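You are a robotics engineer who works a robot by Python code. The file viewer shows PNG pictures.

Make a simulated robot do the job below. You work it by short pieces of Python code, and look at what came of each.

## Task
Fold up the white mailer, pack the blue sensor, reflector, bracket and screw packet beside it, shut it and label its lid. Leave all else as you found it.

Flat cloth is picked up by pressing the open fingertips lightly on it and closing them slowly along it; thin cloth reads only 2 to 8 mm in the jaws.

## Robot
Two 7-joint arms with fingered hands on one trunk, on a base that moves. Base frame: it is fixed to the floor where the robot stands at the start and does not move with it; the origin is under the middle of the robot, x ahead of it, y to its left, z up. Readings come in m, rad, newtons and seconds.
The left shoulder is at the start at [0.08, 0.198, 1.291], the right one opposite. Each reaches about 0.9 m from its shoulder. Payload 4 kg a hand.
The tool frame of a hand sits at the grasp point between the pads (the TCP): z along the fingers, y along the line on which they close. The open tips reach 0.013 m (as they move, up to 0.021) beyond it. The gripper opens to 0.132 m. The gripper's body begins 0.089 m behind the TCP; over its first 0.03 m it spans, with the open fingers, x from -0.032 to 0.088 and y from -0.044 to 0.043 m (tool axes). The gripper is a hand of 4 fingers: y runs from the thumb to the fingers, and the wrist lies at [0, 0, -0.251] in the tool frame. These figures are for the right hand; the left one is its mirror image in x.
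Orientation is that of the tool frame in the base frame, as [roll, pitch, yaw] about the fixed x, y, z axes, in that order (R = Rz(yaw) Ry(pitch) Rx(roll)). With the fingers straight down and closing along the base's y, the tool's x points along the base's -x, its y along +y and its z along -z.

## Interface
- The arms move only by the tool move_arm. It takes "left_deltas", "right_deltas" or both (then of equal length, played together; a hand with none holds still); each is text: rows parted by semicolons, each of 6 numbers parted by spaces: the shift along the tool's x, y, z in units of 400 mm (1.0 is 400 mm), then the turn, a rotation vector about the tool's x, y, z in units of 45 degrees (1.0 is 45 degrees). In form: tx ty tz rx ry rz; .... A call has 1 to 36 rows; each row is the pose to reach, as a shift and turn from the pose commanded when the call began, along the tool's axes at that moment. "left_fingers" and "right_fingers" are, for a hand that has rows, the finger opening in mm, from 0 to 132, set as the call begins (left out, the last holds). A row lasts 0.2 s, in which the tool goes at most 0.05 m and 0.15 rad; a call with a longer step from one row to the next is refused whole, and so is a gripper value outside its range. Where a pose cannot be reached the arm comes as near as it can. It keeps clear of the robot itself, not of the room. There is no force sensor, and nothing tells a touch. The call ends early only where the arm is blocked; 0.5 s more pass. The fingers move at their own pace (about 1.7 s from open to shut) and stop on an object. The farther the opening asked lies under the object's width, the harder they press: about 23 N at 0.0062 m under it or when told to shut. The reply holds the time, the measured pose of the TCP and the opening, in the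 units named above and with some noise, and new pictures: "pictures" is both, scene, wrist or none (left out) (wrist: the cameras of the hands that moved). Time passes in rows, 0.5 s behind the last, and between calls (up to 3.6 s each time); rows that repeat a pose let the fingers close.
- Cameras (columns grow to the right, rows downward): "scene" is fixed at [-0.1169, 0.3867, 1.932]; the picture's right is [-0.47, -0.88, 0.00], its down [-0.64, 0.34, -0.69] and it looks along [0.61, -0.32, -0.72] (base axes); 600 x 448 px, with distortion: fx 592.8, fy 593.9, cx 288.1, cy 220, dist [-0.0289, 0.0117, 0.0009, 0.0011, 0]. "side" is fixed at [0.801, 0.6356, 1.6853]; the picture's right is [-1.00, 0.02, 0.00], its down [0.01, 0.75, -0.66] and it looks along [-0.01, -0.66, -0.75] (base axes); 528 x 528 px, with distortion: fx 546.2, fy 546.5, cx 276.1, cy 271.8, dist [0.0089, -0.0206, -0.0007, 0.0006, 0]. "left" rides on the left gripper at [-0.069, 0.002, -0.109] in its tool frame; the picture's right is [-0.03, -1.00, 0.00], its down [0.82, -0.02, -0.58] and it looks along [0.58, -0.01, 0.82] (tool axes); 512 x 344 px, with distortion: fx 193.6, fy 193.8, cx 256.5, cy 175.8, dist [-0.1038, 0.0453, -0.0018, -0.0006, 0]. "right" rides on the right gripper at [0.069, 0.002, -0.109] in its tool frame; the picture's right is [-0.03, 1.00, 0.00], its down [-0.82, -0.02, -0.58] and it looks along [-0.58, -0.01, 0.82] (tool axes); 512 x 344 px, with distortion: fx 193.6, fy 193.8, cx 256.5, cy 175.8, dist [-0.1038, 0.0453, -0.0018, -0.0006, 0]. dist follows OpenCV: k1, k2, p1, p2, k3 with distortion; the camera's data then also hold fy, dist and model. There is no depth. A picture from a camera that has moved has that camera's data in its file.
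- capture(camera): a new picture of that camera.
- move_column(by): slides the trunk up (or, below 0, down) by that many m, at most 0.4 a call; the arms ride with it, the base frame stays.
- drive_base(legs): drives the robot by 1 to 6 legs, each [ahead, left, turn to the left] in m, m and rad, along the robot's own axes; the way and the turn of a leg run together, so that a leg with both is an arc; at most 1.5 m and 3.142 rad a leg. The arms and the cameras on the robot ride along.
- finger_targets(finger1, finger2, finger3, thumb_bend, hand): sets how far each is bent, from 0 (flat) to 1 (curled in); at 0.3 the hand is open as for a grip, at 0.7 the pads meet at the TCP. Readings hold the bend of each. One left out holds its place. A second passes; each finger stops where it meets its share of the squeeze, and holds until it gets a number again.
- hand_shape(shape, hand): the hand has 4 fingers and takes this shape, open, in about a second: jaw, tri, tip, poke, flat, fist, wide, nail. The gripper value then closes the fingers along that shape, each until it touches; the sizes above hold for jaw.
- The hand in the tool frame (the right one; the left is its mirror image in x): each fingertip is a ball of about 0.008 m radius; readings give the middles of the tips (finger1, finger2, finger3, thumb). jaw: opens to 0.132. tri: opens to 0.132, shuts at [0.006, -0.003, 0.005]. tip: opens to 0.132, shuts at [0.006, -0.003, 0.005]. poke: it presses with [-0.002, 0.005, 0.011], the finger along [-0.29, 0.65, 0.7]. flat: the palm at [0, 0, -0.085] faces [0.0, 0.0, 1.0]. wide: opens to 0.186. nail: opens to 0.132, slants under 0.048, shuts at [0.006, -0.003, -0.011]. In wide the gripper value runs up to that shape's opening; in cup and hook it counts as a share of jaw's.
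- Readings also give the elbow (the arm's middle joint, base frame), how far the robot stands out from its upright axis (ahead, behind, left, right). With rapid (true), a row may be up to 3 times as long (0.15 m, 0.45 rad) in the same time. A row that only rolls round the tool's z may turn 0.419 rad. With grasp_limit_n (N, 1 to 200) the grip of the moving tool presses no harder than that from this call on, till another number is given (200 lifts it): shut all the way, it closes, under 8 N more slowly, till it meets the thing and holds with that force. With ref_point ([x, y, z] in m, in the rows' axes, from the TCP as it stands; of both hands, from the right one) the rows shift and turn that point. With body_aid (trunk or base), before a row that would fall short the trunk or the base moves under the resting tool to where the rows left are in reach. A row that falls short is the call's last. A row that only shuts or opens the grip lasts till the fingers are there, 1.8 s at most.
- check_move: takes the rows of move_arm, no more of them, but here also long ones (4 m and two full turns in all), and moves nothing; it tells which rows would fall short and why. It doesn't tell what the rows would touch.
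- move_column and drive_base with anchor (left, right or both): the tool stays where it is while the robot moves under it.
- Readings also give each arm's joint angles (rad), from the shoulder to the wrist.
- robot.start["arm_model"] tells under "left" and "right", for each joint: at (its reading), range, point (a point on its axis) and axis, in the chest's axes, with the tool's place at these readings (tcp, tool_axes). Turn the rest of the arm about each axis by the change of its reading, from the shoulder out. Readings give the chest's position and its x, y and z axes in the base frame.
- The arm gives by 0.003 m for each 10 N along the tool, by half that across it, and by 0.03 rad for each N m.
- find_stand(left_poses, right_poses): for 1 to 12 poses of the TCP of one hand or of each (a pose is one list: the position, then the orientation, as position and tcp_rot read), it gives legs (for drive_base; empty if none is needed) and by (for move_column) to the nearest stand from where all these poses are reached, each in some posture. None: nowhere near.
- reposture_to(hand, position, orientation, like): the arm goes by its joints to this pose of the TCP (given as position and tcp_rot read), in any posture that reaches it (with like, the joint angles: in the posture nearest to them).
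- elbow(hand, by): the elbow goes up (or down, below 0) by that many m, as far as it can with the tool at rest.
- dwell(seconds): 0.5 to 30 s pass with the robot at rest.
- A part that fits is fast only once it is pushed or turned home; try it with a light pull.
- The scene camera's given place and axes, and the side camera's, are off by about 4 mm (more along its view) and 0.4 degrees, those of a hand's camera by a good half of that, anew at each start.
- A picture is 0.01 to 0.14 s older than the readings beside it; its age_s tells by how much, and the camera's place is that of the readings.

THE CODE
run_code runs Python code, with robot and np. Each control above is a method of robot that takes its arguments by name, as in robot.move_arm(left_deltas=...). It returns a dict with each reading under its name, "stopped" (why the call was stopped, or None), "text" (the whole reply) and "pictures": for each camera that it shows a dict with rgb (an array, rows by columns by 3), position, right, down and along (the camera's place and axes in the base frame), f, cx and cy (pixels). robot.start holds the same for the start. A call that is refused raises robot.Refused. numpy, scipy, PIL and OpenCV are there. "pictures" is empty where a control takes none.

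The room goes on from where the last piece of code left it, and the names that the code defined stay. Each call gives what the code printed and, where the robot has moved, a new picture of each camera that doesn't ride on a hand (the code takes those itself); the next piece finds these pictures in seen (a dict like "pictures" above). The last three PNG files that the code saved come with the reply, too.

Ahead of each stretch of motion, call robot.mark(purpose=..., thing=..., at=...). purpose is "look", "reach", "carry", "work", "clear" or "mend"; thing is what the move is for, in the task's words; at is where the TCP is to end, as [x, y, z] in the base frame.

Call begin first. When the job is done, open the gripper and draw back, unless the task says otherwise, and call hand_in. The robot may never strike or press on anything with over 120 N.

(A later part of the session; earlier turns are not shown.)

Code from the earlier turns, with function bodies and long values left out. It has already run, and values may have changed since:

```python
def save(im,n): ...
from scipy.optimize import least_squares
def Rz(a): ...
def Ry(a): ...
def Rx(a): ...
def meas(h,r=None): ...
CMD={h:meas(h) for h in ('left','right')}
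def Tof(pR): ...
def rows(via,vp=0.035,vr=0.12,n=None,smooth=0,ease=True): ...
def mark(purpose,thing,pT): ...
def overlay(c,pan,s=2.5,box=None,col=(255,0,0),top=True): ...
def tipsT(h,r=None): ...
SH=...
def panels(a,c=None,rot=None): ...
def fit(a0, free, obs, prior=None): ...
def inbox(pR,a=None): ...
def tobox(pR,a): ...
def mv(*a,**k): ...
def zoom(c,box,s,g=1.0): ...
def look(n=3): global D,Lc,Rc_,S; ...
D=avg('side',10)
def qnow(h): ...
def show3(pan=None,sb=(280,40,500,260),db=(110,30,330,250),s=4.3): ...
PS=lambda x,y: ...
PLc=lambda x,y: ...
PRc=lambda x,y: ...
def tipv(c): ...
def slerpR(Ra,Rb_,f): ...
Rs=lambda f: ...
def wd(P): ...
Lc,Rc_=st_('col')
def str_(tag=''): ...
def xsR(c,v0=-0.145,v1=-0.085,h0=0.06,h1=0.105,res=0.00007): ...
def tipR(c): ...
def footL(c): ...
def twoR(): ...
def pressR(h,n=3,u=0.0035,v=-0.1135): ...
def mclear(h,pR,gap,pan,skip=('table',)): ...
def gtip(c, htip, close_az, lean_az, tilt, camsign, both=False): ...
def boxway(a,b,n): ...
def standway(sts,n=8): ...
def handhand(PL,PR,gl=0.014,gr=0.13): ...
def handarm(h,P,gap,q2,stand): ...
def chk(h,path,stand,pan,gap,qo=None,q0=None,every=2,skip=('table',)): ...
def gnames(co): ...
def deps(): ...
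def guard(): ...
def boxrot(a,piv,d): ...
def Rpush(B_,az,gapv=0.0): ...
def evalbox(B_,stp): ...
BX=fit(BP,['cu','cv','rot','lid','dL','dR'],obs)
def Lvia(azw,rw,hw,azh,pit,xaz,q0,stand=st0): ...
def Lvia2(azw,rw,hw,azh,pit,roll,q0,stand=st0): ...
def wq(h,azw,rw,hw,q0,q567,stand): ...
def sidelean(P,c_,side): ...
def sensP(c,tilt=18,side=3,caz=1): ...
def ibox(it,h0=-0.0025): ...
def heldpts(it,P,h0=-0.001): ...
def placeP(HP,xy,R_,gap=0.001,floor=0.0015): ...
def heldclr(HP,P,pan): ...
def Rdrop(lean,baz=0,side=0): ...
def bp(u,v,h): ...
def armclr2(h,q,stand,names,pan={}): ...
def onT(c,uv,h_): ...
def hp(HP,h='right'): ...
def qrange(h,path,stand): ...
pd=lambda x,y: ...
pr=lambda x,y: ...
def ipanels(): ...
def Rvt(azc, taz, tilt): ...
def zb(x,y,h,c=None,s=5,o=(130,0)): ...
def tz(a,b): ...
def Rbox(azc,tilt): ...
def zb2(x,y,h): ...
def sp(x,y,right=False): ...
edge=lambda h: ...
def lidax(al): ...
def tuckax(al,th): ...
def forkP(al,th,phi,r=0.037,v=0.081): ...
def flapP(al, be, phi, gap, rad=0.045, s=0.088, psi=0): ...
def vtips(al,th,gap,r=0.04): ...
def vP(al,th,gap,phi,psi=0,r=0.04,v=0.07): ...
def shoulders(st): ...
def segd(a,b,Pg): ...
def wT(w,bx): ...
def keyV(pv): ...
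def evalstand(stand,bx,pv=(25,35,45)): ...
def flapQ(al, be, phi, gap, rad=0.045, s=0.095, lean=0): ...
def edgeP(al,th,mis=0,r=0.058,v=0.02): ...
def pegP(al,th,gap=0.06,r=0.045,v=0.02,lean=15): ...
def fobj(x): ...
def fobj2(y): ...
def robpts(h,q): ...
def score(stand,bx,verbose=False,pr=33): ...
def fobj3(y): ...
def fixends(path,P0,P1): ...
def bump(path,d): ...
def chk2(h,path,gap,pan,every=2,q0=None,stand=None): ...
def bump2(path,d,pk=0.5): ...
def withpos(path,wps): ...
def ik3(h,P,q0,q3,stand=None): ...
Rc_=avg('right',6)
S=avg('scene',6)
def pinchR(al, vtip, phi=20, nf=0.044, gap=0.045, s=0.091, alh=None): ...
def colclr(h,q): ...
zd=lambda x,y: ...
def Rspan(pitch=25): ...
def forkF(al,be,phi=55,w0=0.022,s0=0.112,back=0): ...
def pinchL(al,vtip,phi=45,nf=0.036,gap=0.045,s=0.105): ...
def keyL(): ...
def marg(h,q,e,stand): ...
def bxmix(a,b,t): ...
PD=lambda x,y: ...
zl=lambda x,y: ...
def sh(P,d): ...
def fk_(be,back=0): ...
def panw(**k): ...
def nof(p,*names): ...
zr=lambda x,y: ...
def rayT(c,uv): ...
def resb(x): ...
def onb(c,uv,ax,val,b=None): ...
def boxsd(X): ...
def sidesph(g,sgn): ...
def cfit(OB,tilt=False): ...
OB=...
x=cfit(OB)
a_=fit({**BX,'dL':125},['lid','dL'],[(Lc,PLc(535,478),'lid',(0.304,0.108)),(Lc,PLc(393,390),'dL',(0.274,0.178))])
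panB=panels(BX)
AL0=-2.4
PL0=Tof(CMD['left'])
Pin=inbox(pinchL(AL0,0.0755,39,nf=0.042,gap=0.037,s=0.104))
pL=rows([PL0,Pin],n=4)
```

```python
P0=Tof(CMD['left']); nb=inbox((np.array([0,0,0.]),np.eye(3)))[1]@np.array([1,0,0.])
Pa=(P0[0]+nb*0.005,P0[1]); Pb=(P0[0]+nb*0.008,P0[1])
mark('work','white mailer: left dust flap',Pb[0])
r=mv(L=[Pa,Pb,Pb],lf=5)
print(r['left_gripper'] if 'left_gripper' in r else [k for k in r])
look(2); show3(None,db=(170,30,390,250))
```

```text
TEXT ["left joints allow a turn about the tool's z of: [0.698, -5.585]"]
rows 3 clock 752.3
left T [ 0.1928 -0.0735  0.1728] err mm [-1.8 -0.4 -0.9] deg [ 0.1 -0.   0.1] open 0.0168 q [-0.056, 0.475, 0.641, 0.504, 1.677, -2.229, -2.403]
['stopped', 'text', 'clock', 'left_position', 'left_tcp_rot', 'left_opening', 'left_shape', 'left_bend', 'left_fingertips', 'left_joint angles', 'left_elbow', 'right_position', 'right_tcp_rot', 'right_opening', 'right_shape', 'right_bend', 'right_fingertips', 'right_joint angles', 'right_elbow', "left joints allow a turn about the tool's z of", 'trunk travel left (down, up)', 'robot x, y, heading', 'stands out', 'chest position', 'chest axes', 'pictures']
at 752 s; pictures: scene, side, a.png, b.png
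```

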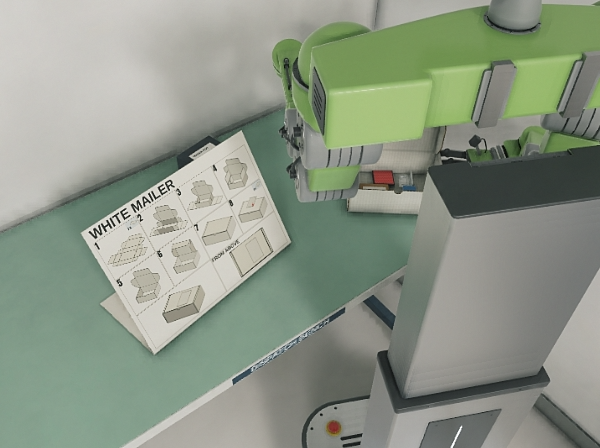

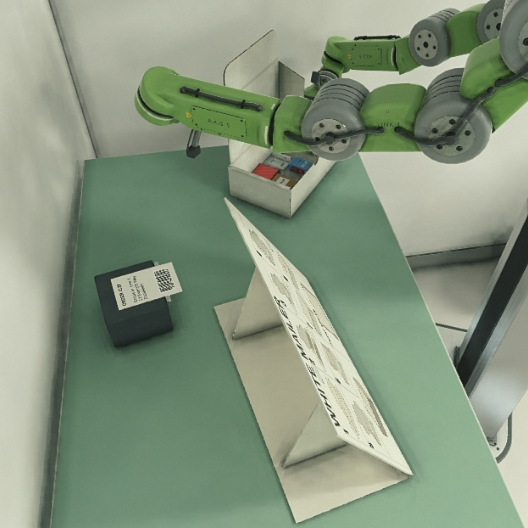

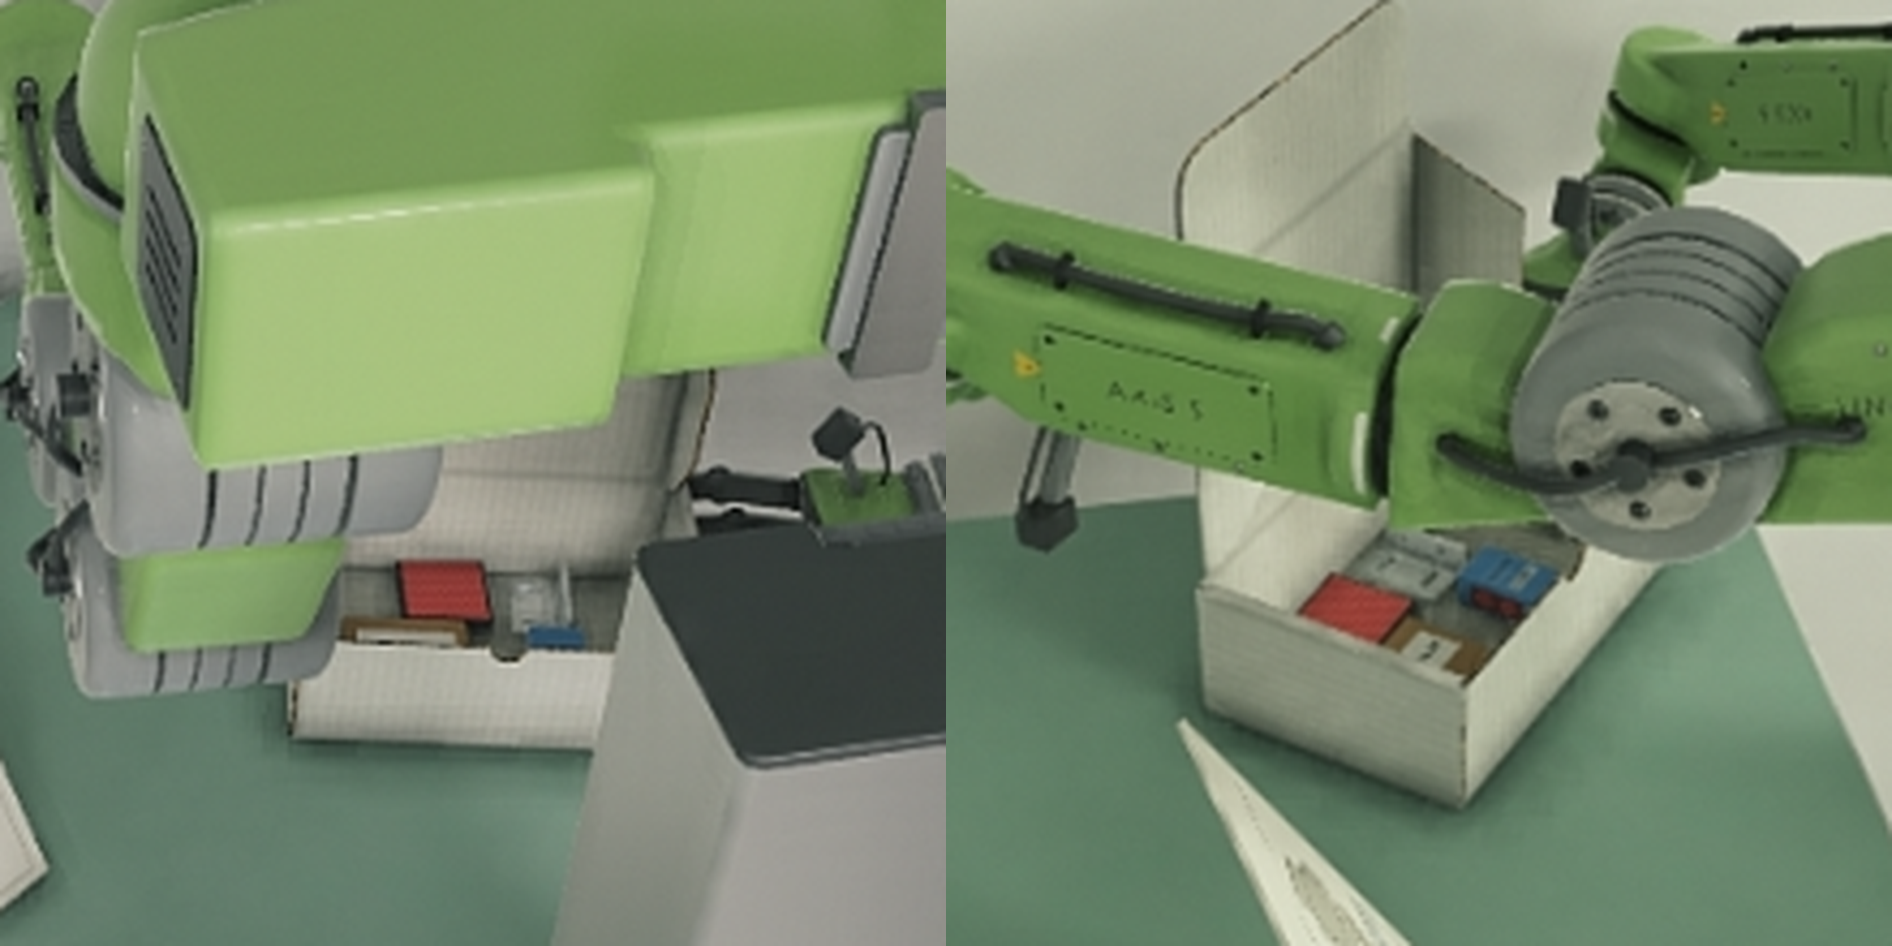

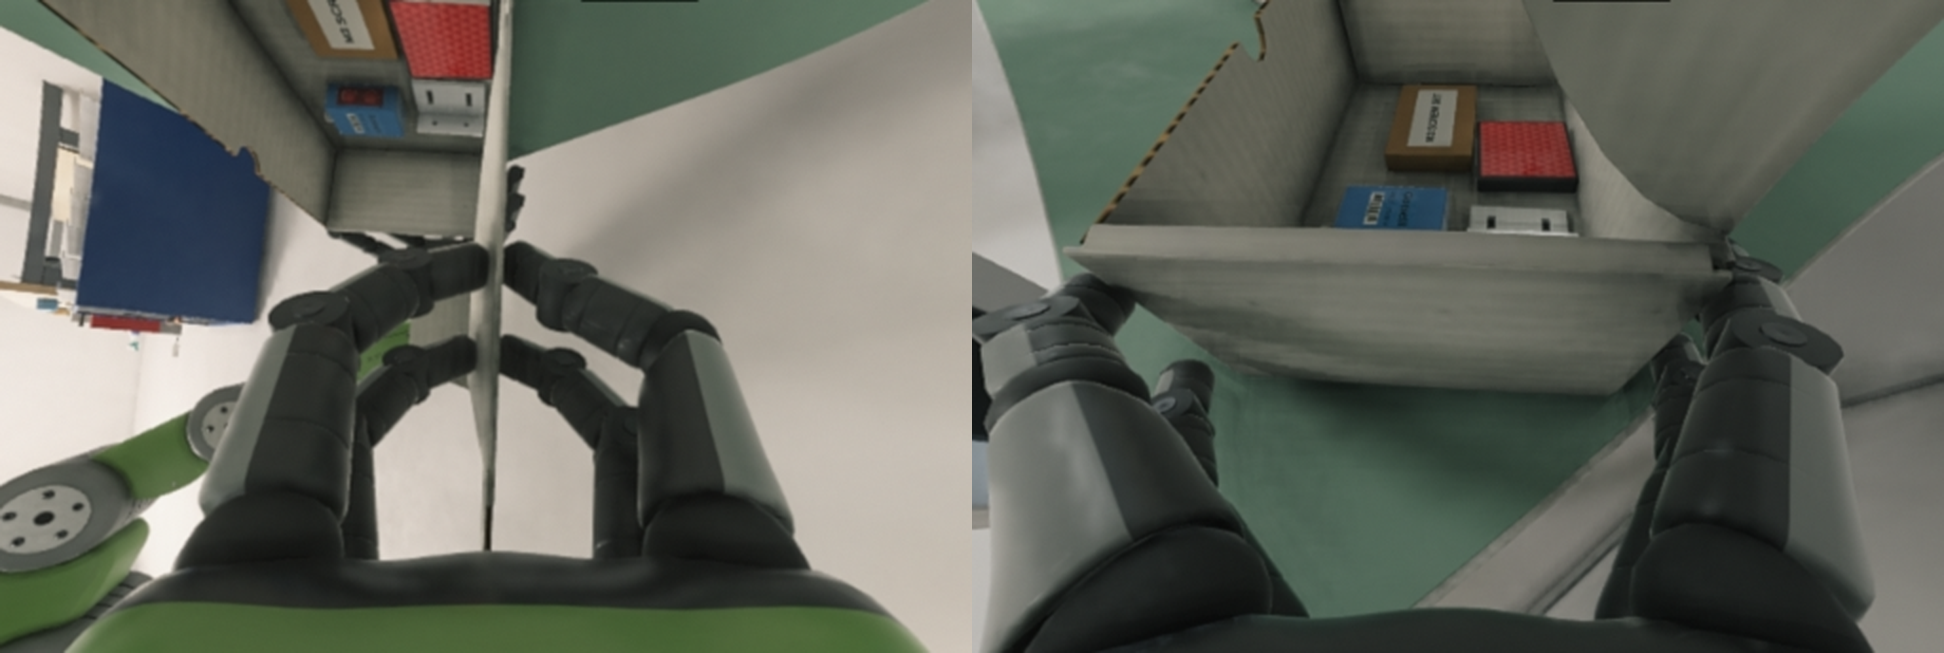

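```python
OB=[(D,PD(1199,589),(1,1,1)),(D,PD(1466,689),(-1,1,1)),(D,PD(1462,805),(-1,1,0)),(D,PD(1205,706),(1,1,0)),(S,PS(293,738),(-1,1,0)),
    (Rc_,PRc(1066,250),(-1,-1,1)),(Rc_,PRc(1728,270),(1,-1,1))]
print(cfit(OB))
```

```text
[  0.076   -0.0822 -41.5227] 1.47
[  0.076   -0.0822 -41.5227]
at 752 s; pictures: none, as the robot has not moved
```

```python
BX.update(cu=0.076,cv=-0.0822,rot=-41.52,dL=93)
P0=Tof(CMD['left']); b0=tobox(P0,BX); print(b0[0])
E0=edgeP(-1,0,20,v=-0.0)
Eup=(E0[0]+np.array([0,0,0.0]),E0[1])
via=[b0,(b0[0]+[0.0,0.060,0.004],b0[1]),(np.array([0.078,0.165,0.235]),slerpR(b0[1],E0[1],0.15)),(np.array([0.080,0.125,0.292]),slerpR(b0[1],E0[1],0.5)),(np.array([0.081,0.055,0.295]),slerpR(b0[1],E0[1],0.85)),Eup]
path=rows([inbox(p) for p in via],vp=0.035,vr=0.12,smooth=2)
print(len(path))
qs=chk2('left',path,0.05,panw(),every=1)
fold=rows([inbox(edgeP(*a,v=0.0)) for a in [(-1,0,20),(2,30,8),(5,65,-7),(8,100,-22),(19,78,-22),(30,55,-22)]],vp=0.03,vr=0.10)
print(len(fold))
qs2=chk2('left',fold,0.003,{},every=2,q0=qs[-1])
```

```text
[0.0827 0.0854 0.1737]
13
0 [ 0.205 -0.061  0.175] e0.000 [-0.0, 0.5, 0.5, 0.6, 1.7, -2.3, -2.4] d0.60 col0.27 {} (-0.008, 'dL/fing') {}
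1 [ 0.227 -0.037  0.177] e0.000 [0.0, 0.6, 0.5, 0.6, 1.7, -2.3, -2.4] d0.60 col0.28 {'board': 0.116} (0.004, 'dL/tip') {}
2 [ 0.238 -0.022  0.199] e0.000 [0.1, 0.5, 0.6, 0.6, 1.8, -2.4, -2.3] d0.59 col0.27 {'board': 0.118} (0.022, 'dL/tip') {}
3 [ 0.243 -0.012  0.229] e0.000 [0.1, 0.5, 0.7, 0.6, 1.8, -2.5, -2.1] d0.57 col0.26 {} (0.038, 'lid/tip') {}
4 [ 0.237 -0.019  0.251] e0.000 [0.0, 0.4, 0.8, 0.7, 1.8, -2.6, -2.1] d0.54 col0.25 {} (0.032, 'tuck/tip') {}
5 [ 0.228 -0.03   0.27 ] e0.000 [-0.1, 0.3, 1.0, 0.7, 1.7, -2.6, -2.0] d0.52 col0.24 {} (0.022, 'tuck/tip') {}
6 [ 0.22  -0.04   0.289] e0.000 [-0.1, 0.3, 1.1, 0.7, 1.6, -2.6, -2.0] d0.50 col0.23 {} (0.018, 'tuck/tip') {}
7 [ 0.206 -0.056  0.293] e0.000 [-0.2, 0.3, 1.1, 0.8, 1.4, -2.6, -2.0] d0.49 col0.22 {} (0.014, 'tuck/tip') {}
8 [ 0.191 -0.073  0.294] e0.000 [-0.3, 0.2, 1.1, 0.9, 1.3, -2.5, -1.9] d0.48 col0.22 {} (0.015, 'tuck/tip') {}
9 [ 0.176 -0.091  0.295] e0.000 [-0.4, 0.2, 1.1, 0.9, 1.1, -2.5, -1.9] d0.47 col0.22 {} (0.015, 'tuck/tip') {}
10 [ 0.156 -0.115  0.293] e0.000 [-0.5, 0.3, 1.1, 0.9, 0.9, -2.5, -1.9] d0.48 col0.22 {} (0.016, 'tuck/tip') {}
11 [ 0.144 -0.129  0.291] e0.000 [-0.6, 0.3, 1.0, 0.9, 0.9, -2.5, -1.9] d0.48 col0.22 {} (0.016, 'tuck/tip') {}
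12 [ 0.138 -0.137  0.291] e0.000 [-0.6, 0.3, 1.0, 0.9, 0.8, -2.4, -1.9] d0.49 col0.22 {} (0.017, 'tuck/tip') {}
18
0 [ 0.134 -0.133  0.289] e0.000 [-0.6, 0.2, 1.0, 1.0, 0.8, -2.4, -1.9] d0.47 col0.21 {} (0.288, 'wall/fing') {}
2 [ 0.118 -0.119  0.284] e0.000 [-0.7, 0.0, 1.0, 1.3, 0.6, -2.2, -2.0] d0.42 col0.19 {} (0.306, 'wall/fing') {}
4 [ 0.103 -0.106  0.276] e0.000 [-0.8, -0.1, 0.8, 1.6, 0.3, -2.0, -2.1] d0.37 col0.18 {} (0.304, 'board/cam') {}
6 [ 0.091 -0.096  0.261] e0.000 [-0.8, -0.3, 0.7, 1.8, 0.0, -1.7, -2.2] d0.35 col0.18 {} (0.287, 'board/cam') {}
8 [ 0.082 -0.087  0.245] e0.000 [-0.9, -0.4, 0.6, 1.9, -0.3, -1.3, -2.1] d0.35 col0.18 {} (0.262, 'tfront/fing') {}
10 [ 0.079 -0.084  0.226] e0.000 [-0.9, -0.4, 0.5, 1.8, -0.7, -1.0, -1.9] d0.38 col0.18 {} (0.229, 'tfront/palm') {}
12 [ 0.073 -0.079  0.21 ] e0.000 [-1.0, -0.4, 0.4, 1.8, -1.0, -0.9, -1.7] d0.41 col0.18 {} (0.186, 'tfront/wrist') {}
14 [ 0.051 -0.06   0.214] e0.000 [-1.0, -0.5, 0.5, 1.9, -0.7, -1.1, -1.9] d0.36 col0.19 {} (0.214, 'tfront/fing') {}
16 [ 0.037 -0.048  0.215] e0.000 [-1.0, -0.6, 0.6, 1.9, -0.4, -1.4, -1.9] d0.33 col0.19 {} (0.215, 'tfront/fing') {}
17 [ 0.034 -0.045  0.215] e0.000 [-1.0, -0.6, 0.6, 1.9, -0.4, -1.4, -1.9] d0.33 col0.19 {} (0.216, 'tfront/fing') {}
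at 752 s; pictures: none, as the robot has not moved
```

```python
b0=tobox(Tof(CMD['left']),BX)
first=[(b0[0]+np.array(d),b0[1]) for d in [(-0.004,0,0),(-0.011,0,0),(-0.019,0.002,0),(-0.027,0.008,0.001),(-0.034,0.022,0.003)]]
E0=edgeP(-1,0,20,v=0.0)
via=[first[-1],(b0[0]+[-0.036,0.062,0.015],b0[1]),(np.array([0.052,0.165,0.240]),slerpR(b0[1],E0[1],0.15)),(np.array([0.066,0.125,0.292]),slerpR(b0[1],E0[1],0.5)),(np.array([0.078,0.055,0.295]),slerpR(b0[1],E0[1],0.85)),E0]
path=[inbox(p) for p in first]+rows([inbox(p) for p in via],vp=0.035,vr=0.12,smooth=2)
print(len(path))
qs=chk2('left',path[4:],0.085,panw(),every=1)
```

```text
17
0 [ 0.184 -0.034  0.177] e0.000 [-0.0, 0.3, 0.7, 0.6, 1.8, -2.4, -2.3] d0.57 col0.24 {'board': 0.123} (0.005, 'lid/tip') {}
1 [ 0.194 -0.022  0.181] e0.000 [0.0, 0.3, 0.7, 0.6, 1.8, -2.4, -2.3] d0.57 col0.24 {'board': 0.114} (0.004, 'lid/tip') {}
2 [ 0.211 -0.001  0.197] e0.000 [0.1, 0.4, 0.8, 0.6, 1.9, -2.5, -2.2] d0.56 col0.24 {'board': 0.11} (0.02, 'dL/tip') {}
3 [0.221 0.005 0.229] e0.000 [0.1, 0.3, 0.9, 0.6, 1.9, -2.6, -2.1] d0.55 col0.24 {} (0.032, 'lid/tip') {}
4 [ 0.221 -0.002  0.252] e0.000 [0.0, 0.3, 1.0, 0.6, 1.8, -2.6, -2.1] d0.52 col0.23 {} (0.031, 'tuck/tip') {}
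5 [ 0.215 -0.015  0.269] e0.000 [-0.0, 0.2, 1.1, 0.7, 1.7, -2.6, -2.0] d0.50 col0.22 {} (0.022, 'tuck/tip') {}
6 [ 0.21  -0.029  0.287] e0.000 [-0.1, 0.2, 1.2, 0.7, 1.6, -2.6, -2.0] d0.49 col0.22 {} (0.021, 'tuck/tip') {}
7 [ 0.199 -0.047  0.293] e0.000 [-0.2, 0.2, 1.2, 0.8, 1.4, -2.6, -2.0] d0.48 col0.21 {} (0.02, 'tuck/tip') {}
8 [ 0.187 -0.067  0.294] e0.000 [-0.3, 0.2, 1.2, 0.8, 1.3, -2.5, -1.9] d0.47 col0.21 {} (0.024, 'tuck/tip') {}
9 [ 0.174 -0.087  0.295] e0.000 [-0.4, 0.2, 1.1, 0.9, 1.1, -2.5, -1.9] d0.47 col0.21 {} (0.028, 'tuck/tip') {}
10 [ 0.156 -0.113  0.293] e0.000 [-0.5, 0.2, 1.1, 0.9, 0.9, -2.5, -1.9] d0.48 col0.21 {} (0.031, 'tuck/tip') {}
11 [ 0.144 -0.129  0.291] e0.000 [-0.6, 0.3, 1.0, 0.9, 0.9, -2.5, -1.9] d0.48 col0.22 {} (0.032, 'tuck/tip') {}
12 [ 0.138 -0.137  0.291] e0.000 [-0.6, 0.3, 1.0, 0.9, 0.8, -2.4, -1.9] d0.49 col0.22 {} (0.033, 'tuck/tip') {}
at 752 s; pictures: none, as the robot has not moved
```

```python
mark('reach','white mailer: tuck flap',path[-1][0])
r=mv(L=path,lf=85)
look(3); show3(None,db=(170,10,390,230))
```

```text
TEXT ["left joints allow a turn about the tool's z of: [1.396, -5.061]"]
rows 17 clock 757.0
left T [ 0.136  -0.1377  0.2913] err mm [-1.8 -0.9  0.6] deg [-0.1 -0.  -0.1] open 0.0854 q [-0.616, 0.291, 1.004, 0.935, 0.833, -2.47, -1.864]
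at 757 s; pictures: scene, side, a.png, b.png
```

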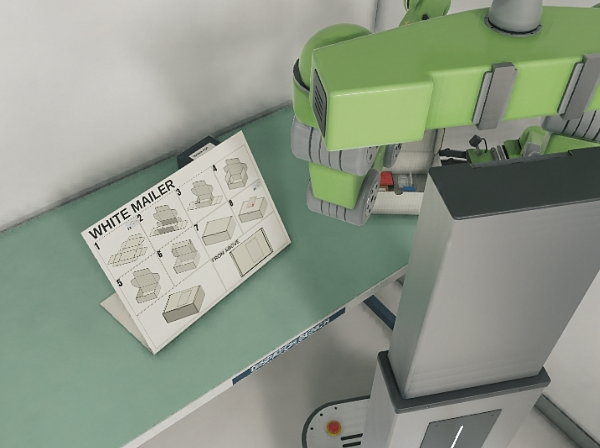

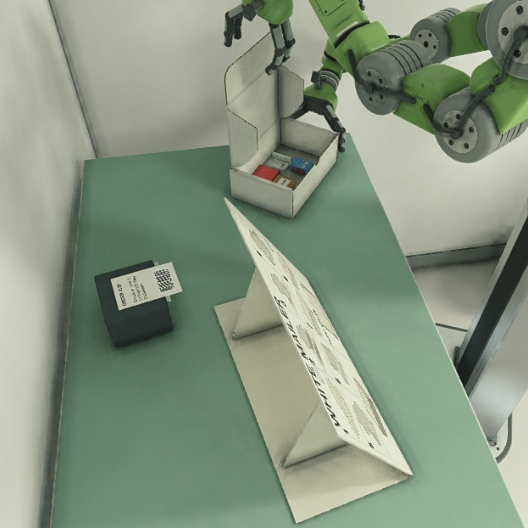

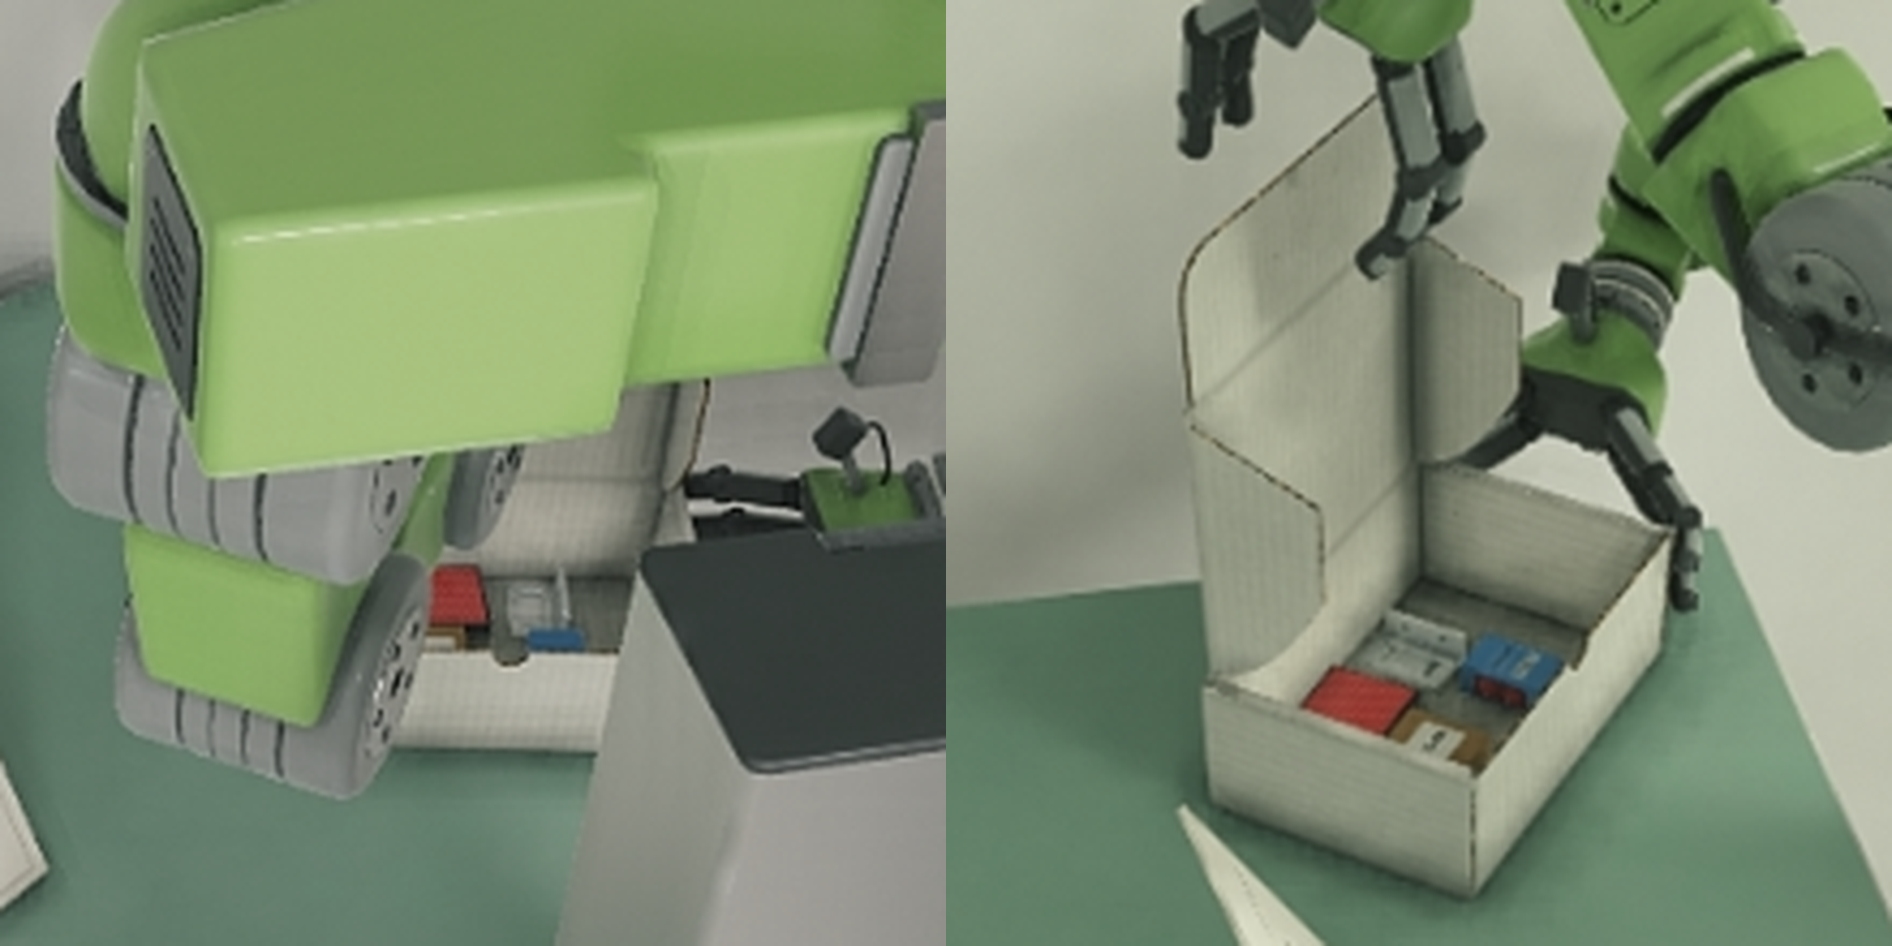

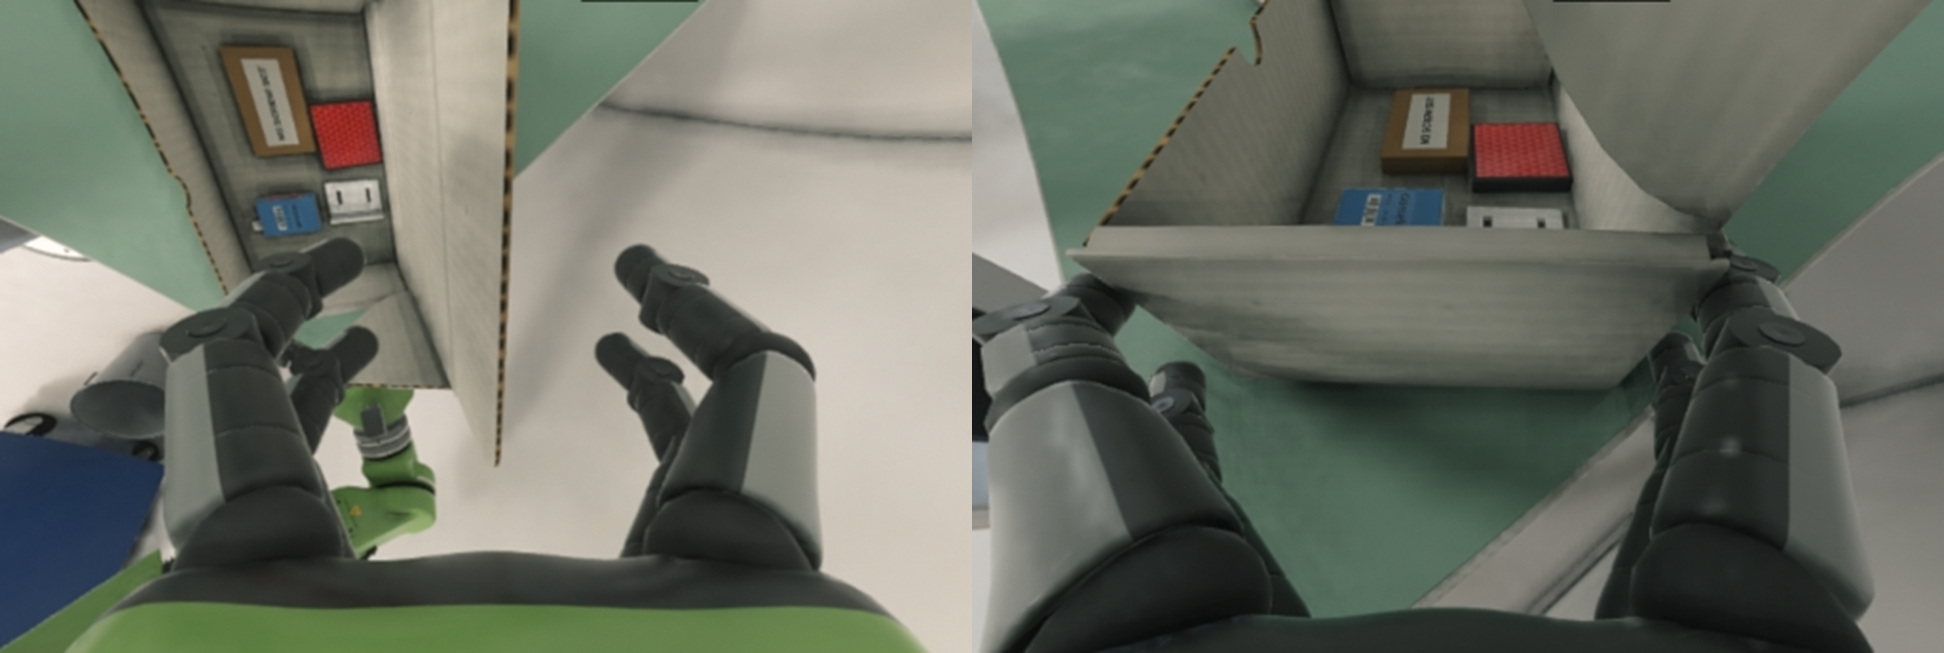

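```python
save(zoom(D,(210,20,360,225),9),'a.png')
save(zoom(Lc,(100,0,340,270),6.5),'b.png')
```

```text
at 757 s; pictures: a.png, b.png
```

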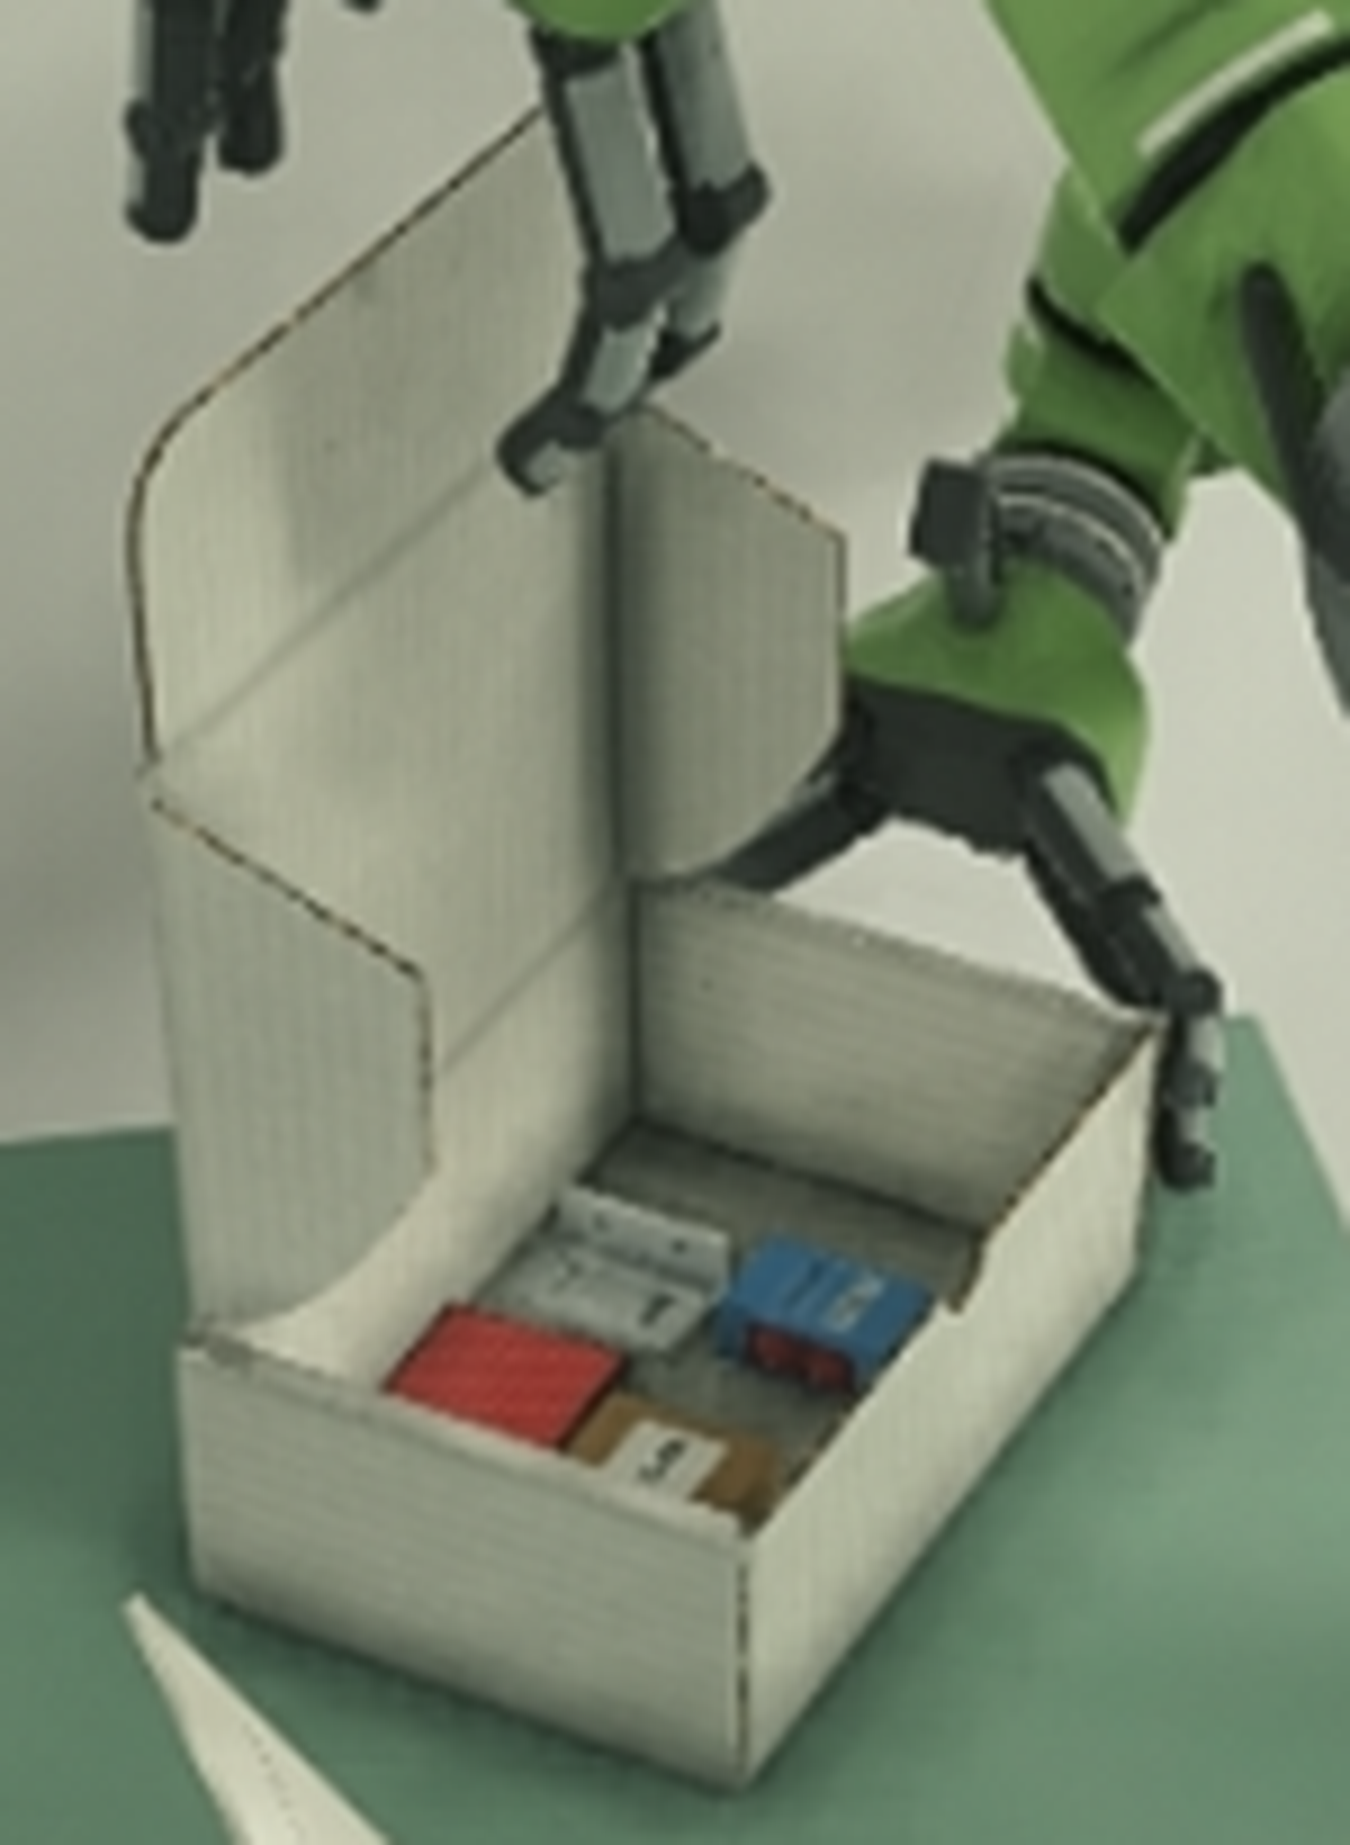

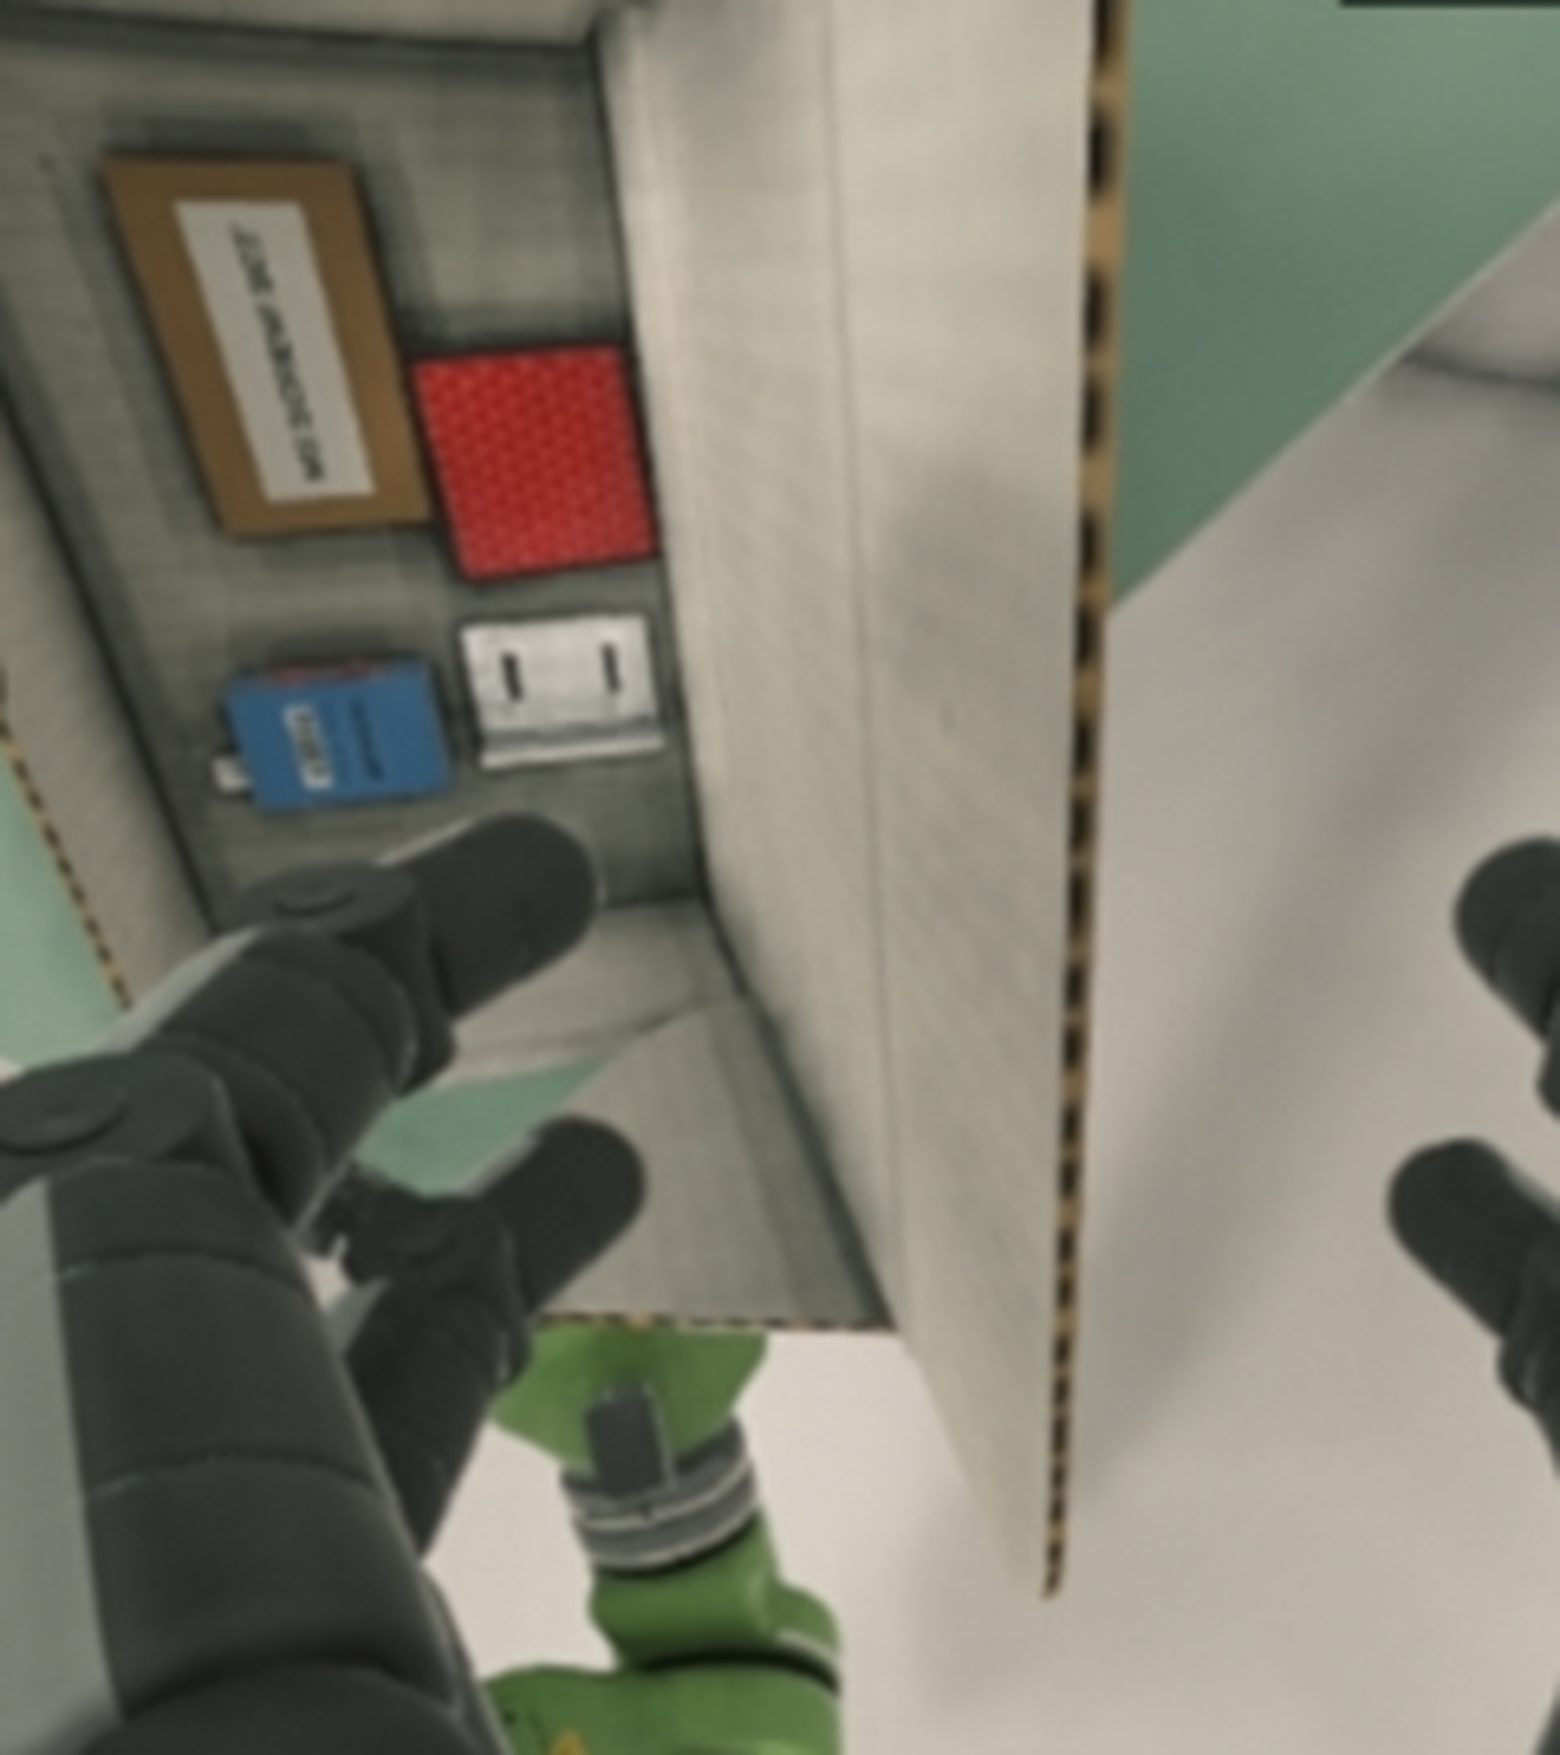

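```python
zd=lambda x,y:(210+(x+0.5)/9-0.5,20+(y+0.5)/9-0.5)
zl=lambda x,y:(100+(x+0.5)/6.5-0.5,(y+0.5)/6.5-0.5)
OB=[(D,zd(180,1345),(1,1,1)),(D,zd(745,1540),(-1,1,1)),(D,zd(742,1788),(-1,1,0)),(D,zd(197,1588),(1,1,0)),(D,zd(1160,1020),(-1,-1,1)),(D,zd(1138,1265),(-1,-1,0)),
    (Rc_,PRc(1070,254),(-1,-1,1)),(Rc_,PRc(1729,264),(1,-1,1))]
x=cfit(OB); BX.update(cu=x[0],cv=x[1],rot=x[2])
print({k:SH[k] for k in ('dL','dR','tuck','lid')})
pn=panw()
for k in ('dL','dR','tuck','lid'): print(k,np.round([tobox((p,np.eye(3)),BX)[0] for p in pn[k]],4).tolist())
save(overlay(D,pn,9,(210,20,360,225)),'a.png')
save(np.hstack([overlay(Lc,pn,1.9),overlay(Rc_,pn,1.9)]),'b.png')
```

```text
[  0.0758  -0.0806 -40.1624] 1.37
{'dL': [(0.157, 0.108), (0.298, 0.108), (0.274, 0.178), (0.219, 0.178), (0.19, 0.157), (0.168, 0.133)], 'dR': [(0.157, -0.108), (0.298, -0.108), (0.274, -0.178), (0.219, -0.178), (0.19, -0.157), (0.168, -0.133)], 'tuck': [(0.304, -0.103), (0.362, -0.103), (0.377, -0.088), (0.377, 0.088), (0.362, 0.103), (0.304, 0.103)], 'lid': [(0.156, -0.108), (0.304, -0.108), (0.304, 0.108), (0.156, 0.108)]}
dL [[0.0803, 0.108, 0.0795], [0.0863, 0.108, 0.2203], [0.0154, 0.1043, 0.1993], [0.0131, 0.1043, 0.1444], [0.0328, 0.1054, 0.1145], [0.0558, 0.1067, 0.0915]]
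dR [[0.0803, -0.108, 0.0795], [0.0863, -0.108, 0.2203], [0.0154, -0.1043, 0.1993], [0.0131, -0.1043, 0.1444], [0.0328, -0.1054, 0.1145], [0.0558, -0.1067, 0.0915]]
tuck [[0.0865, -0.103, 0.2263], [0.089, -0.103, 0.2843], [0.0896, -0.088, 0.2993], [0.0896, 0.088, 0.2993], [0.089, 0.103, 0.2843], [0.0865, 0.103, 0.2263]]
lid [[0.0802, -0.108, 0.0785], [0.0865, -0.108, 0.2263], [0.0865, 0.108, 0.2263], [0.0802, 0.108, 0.0785]]
at 757 s; pictures: a.png, b.png
```

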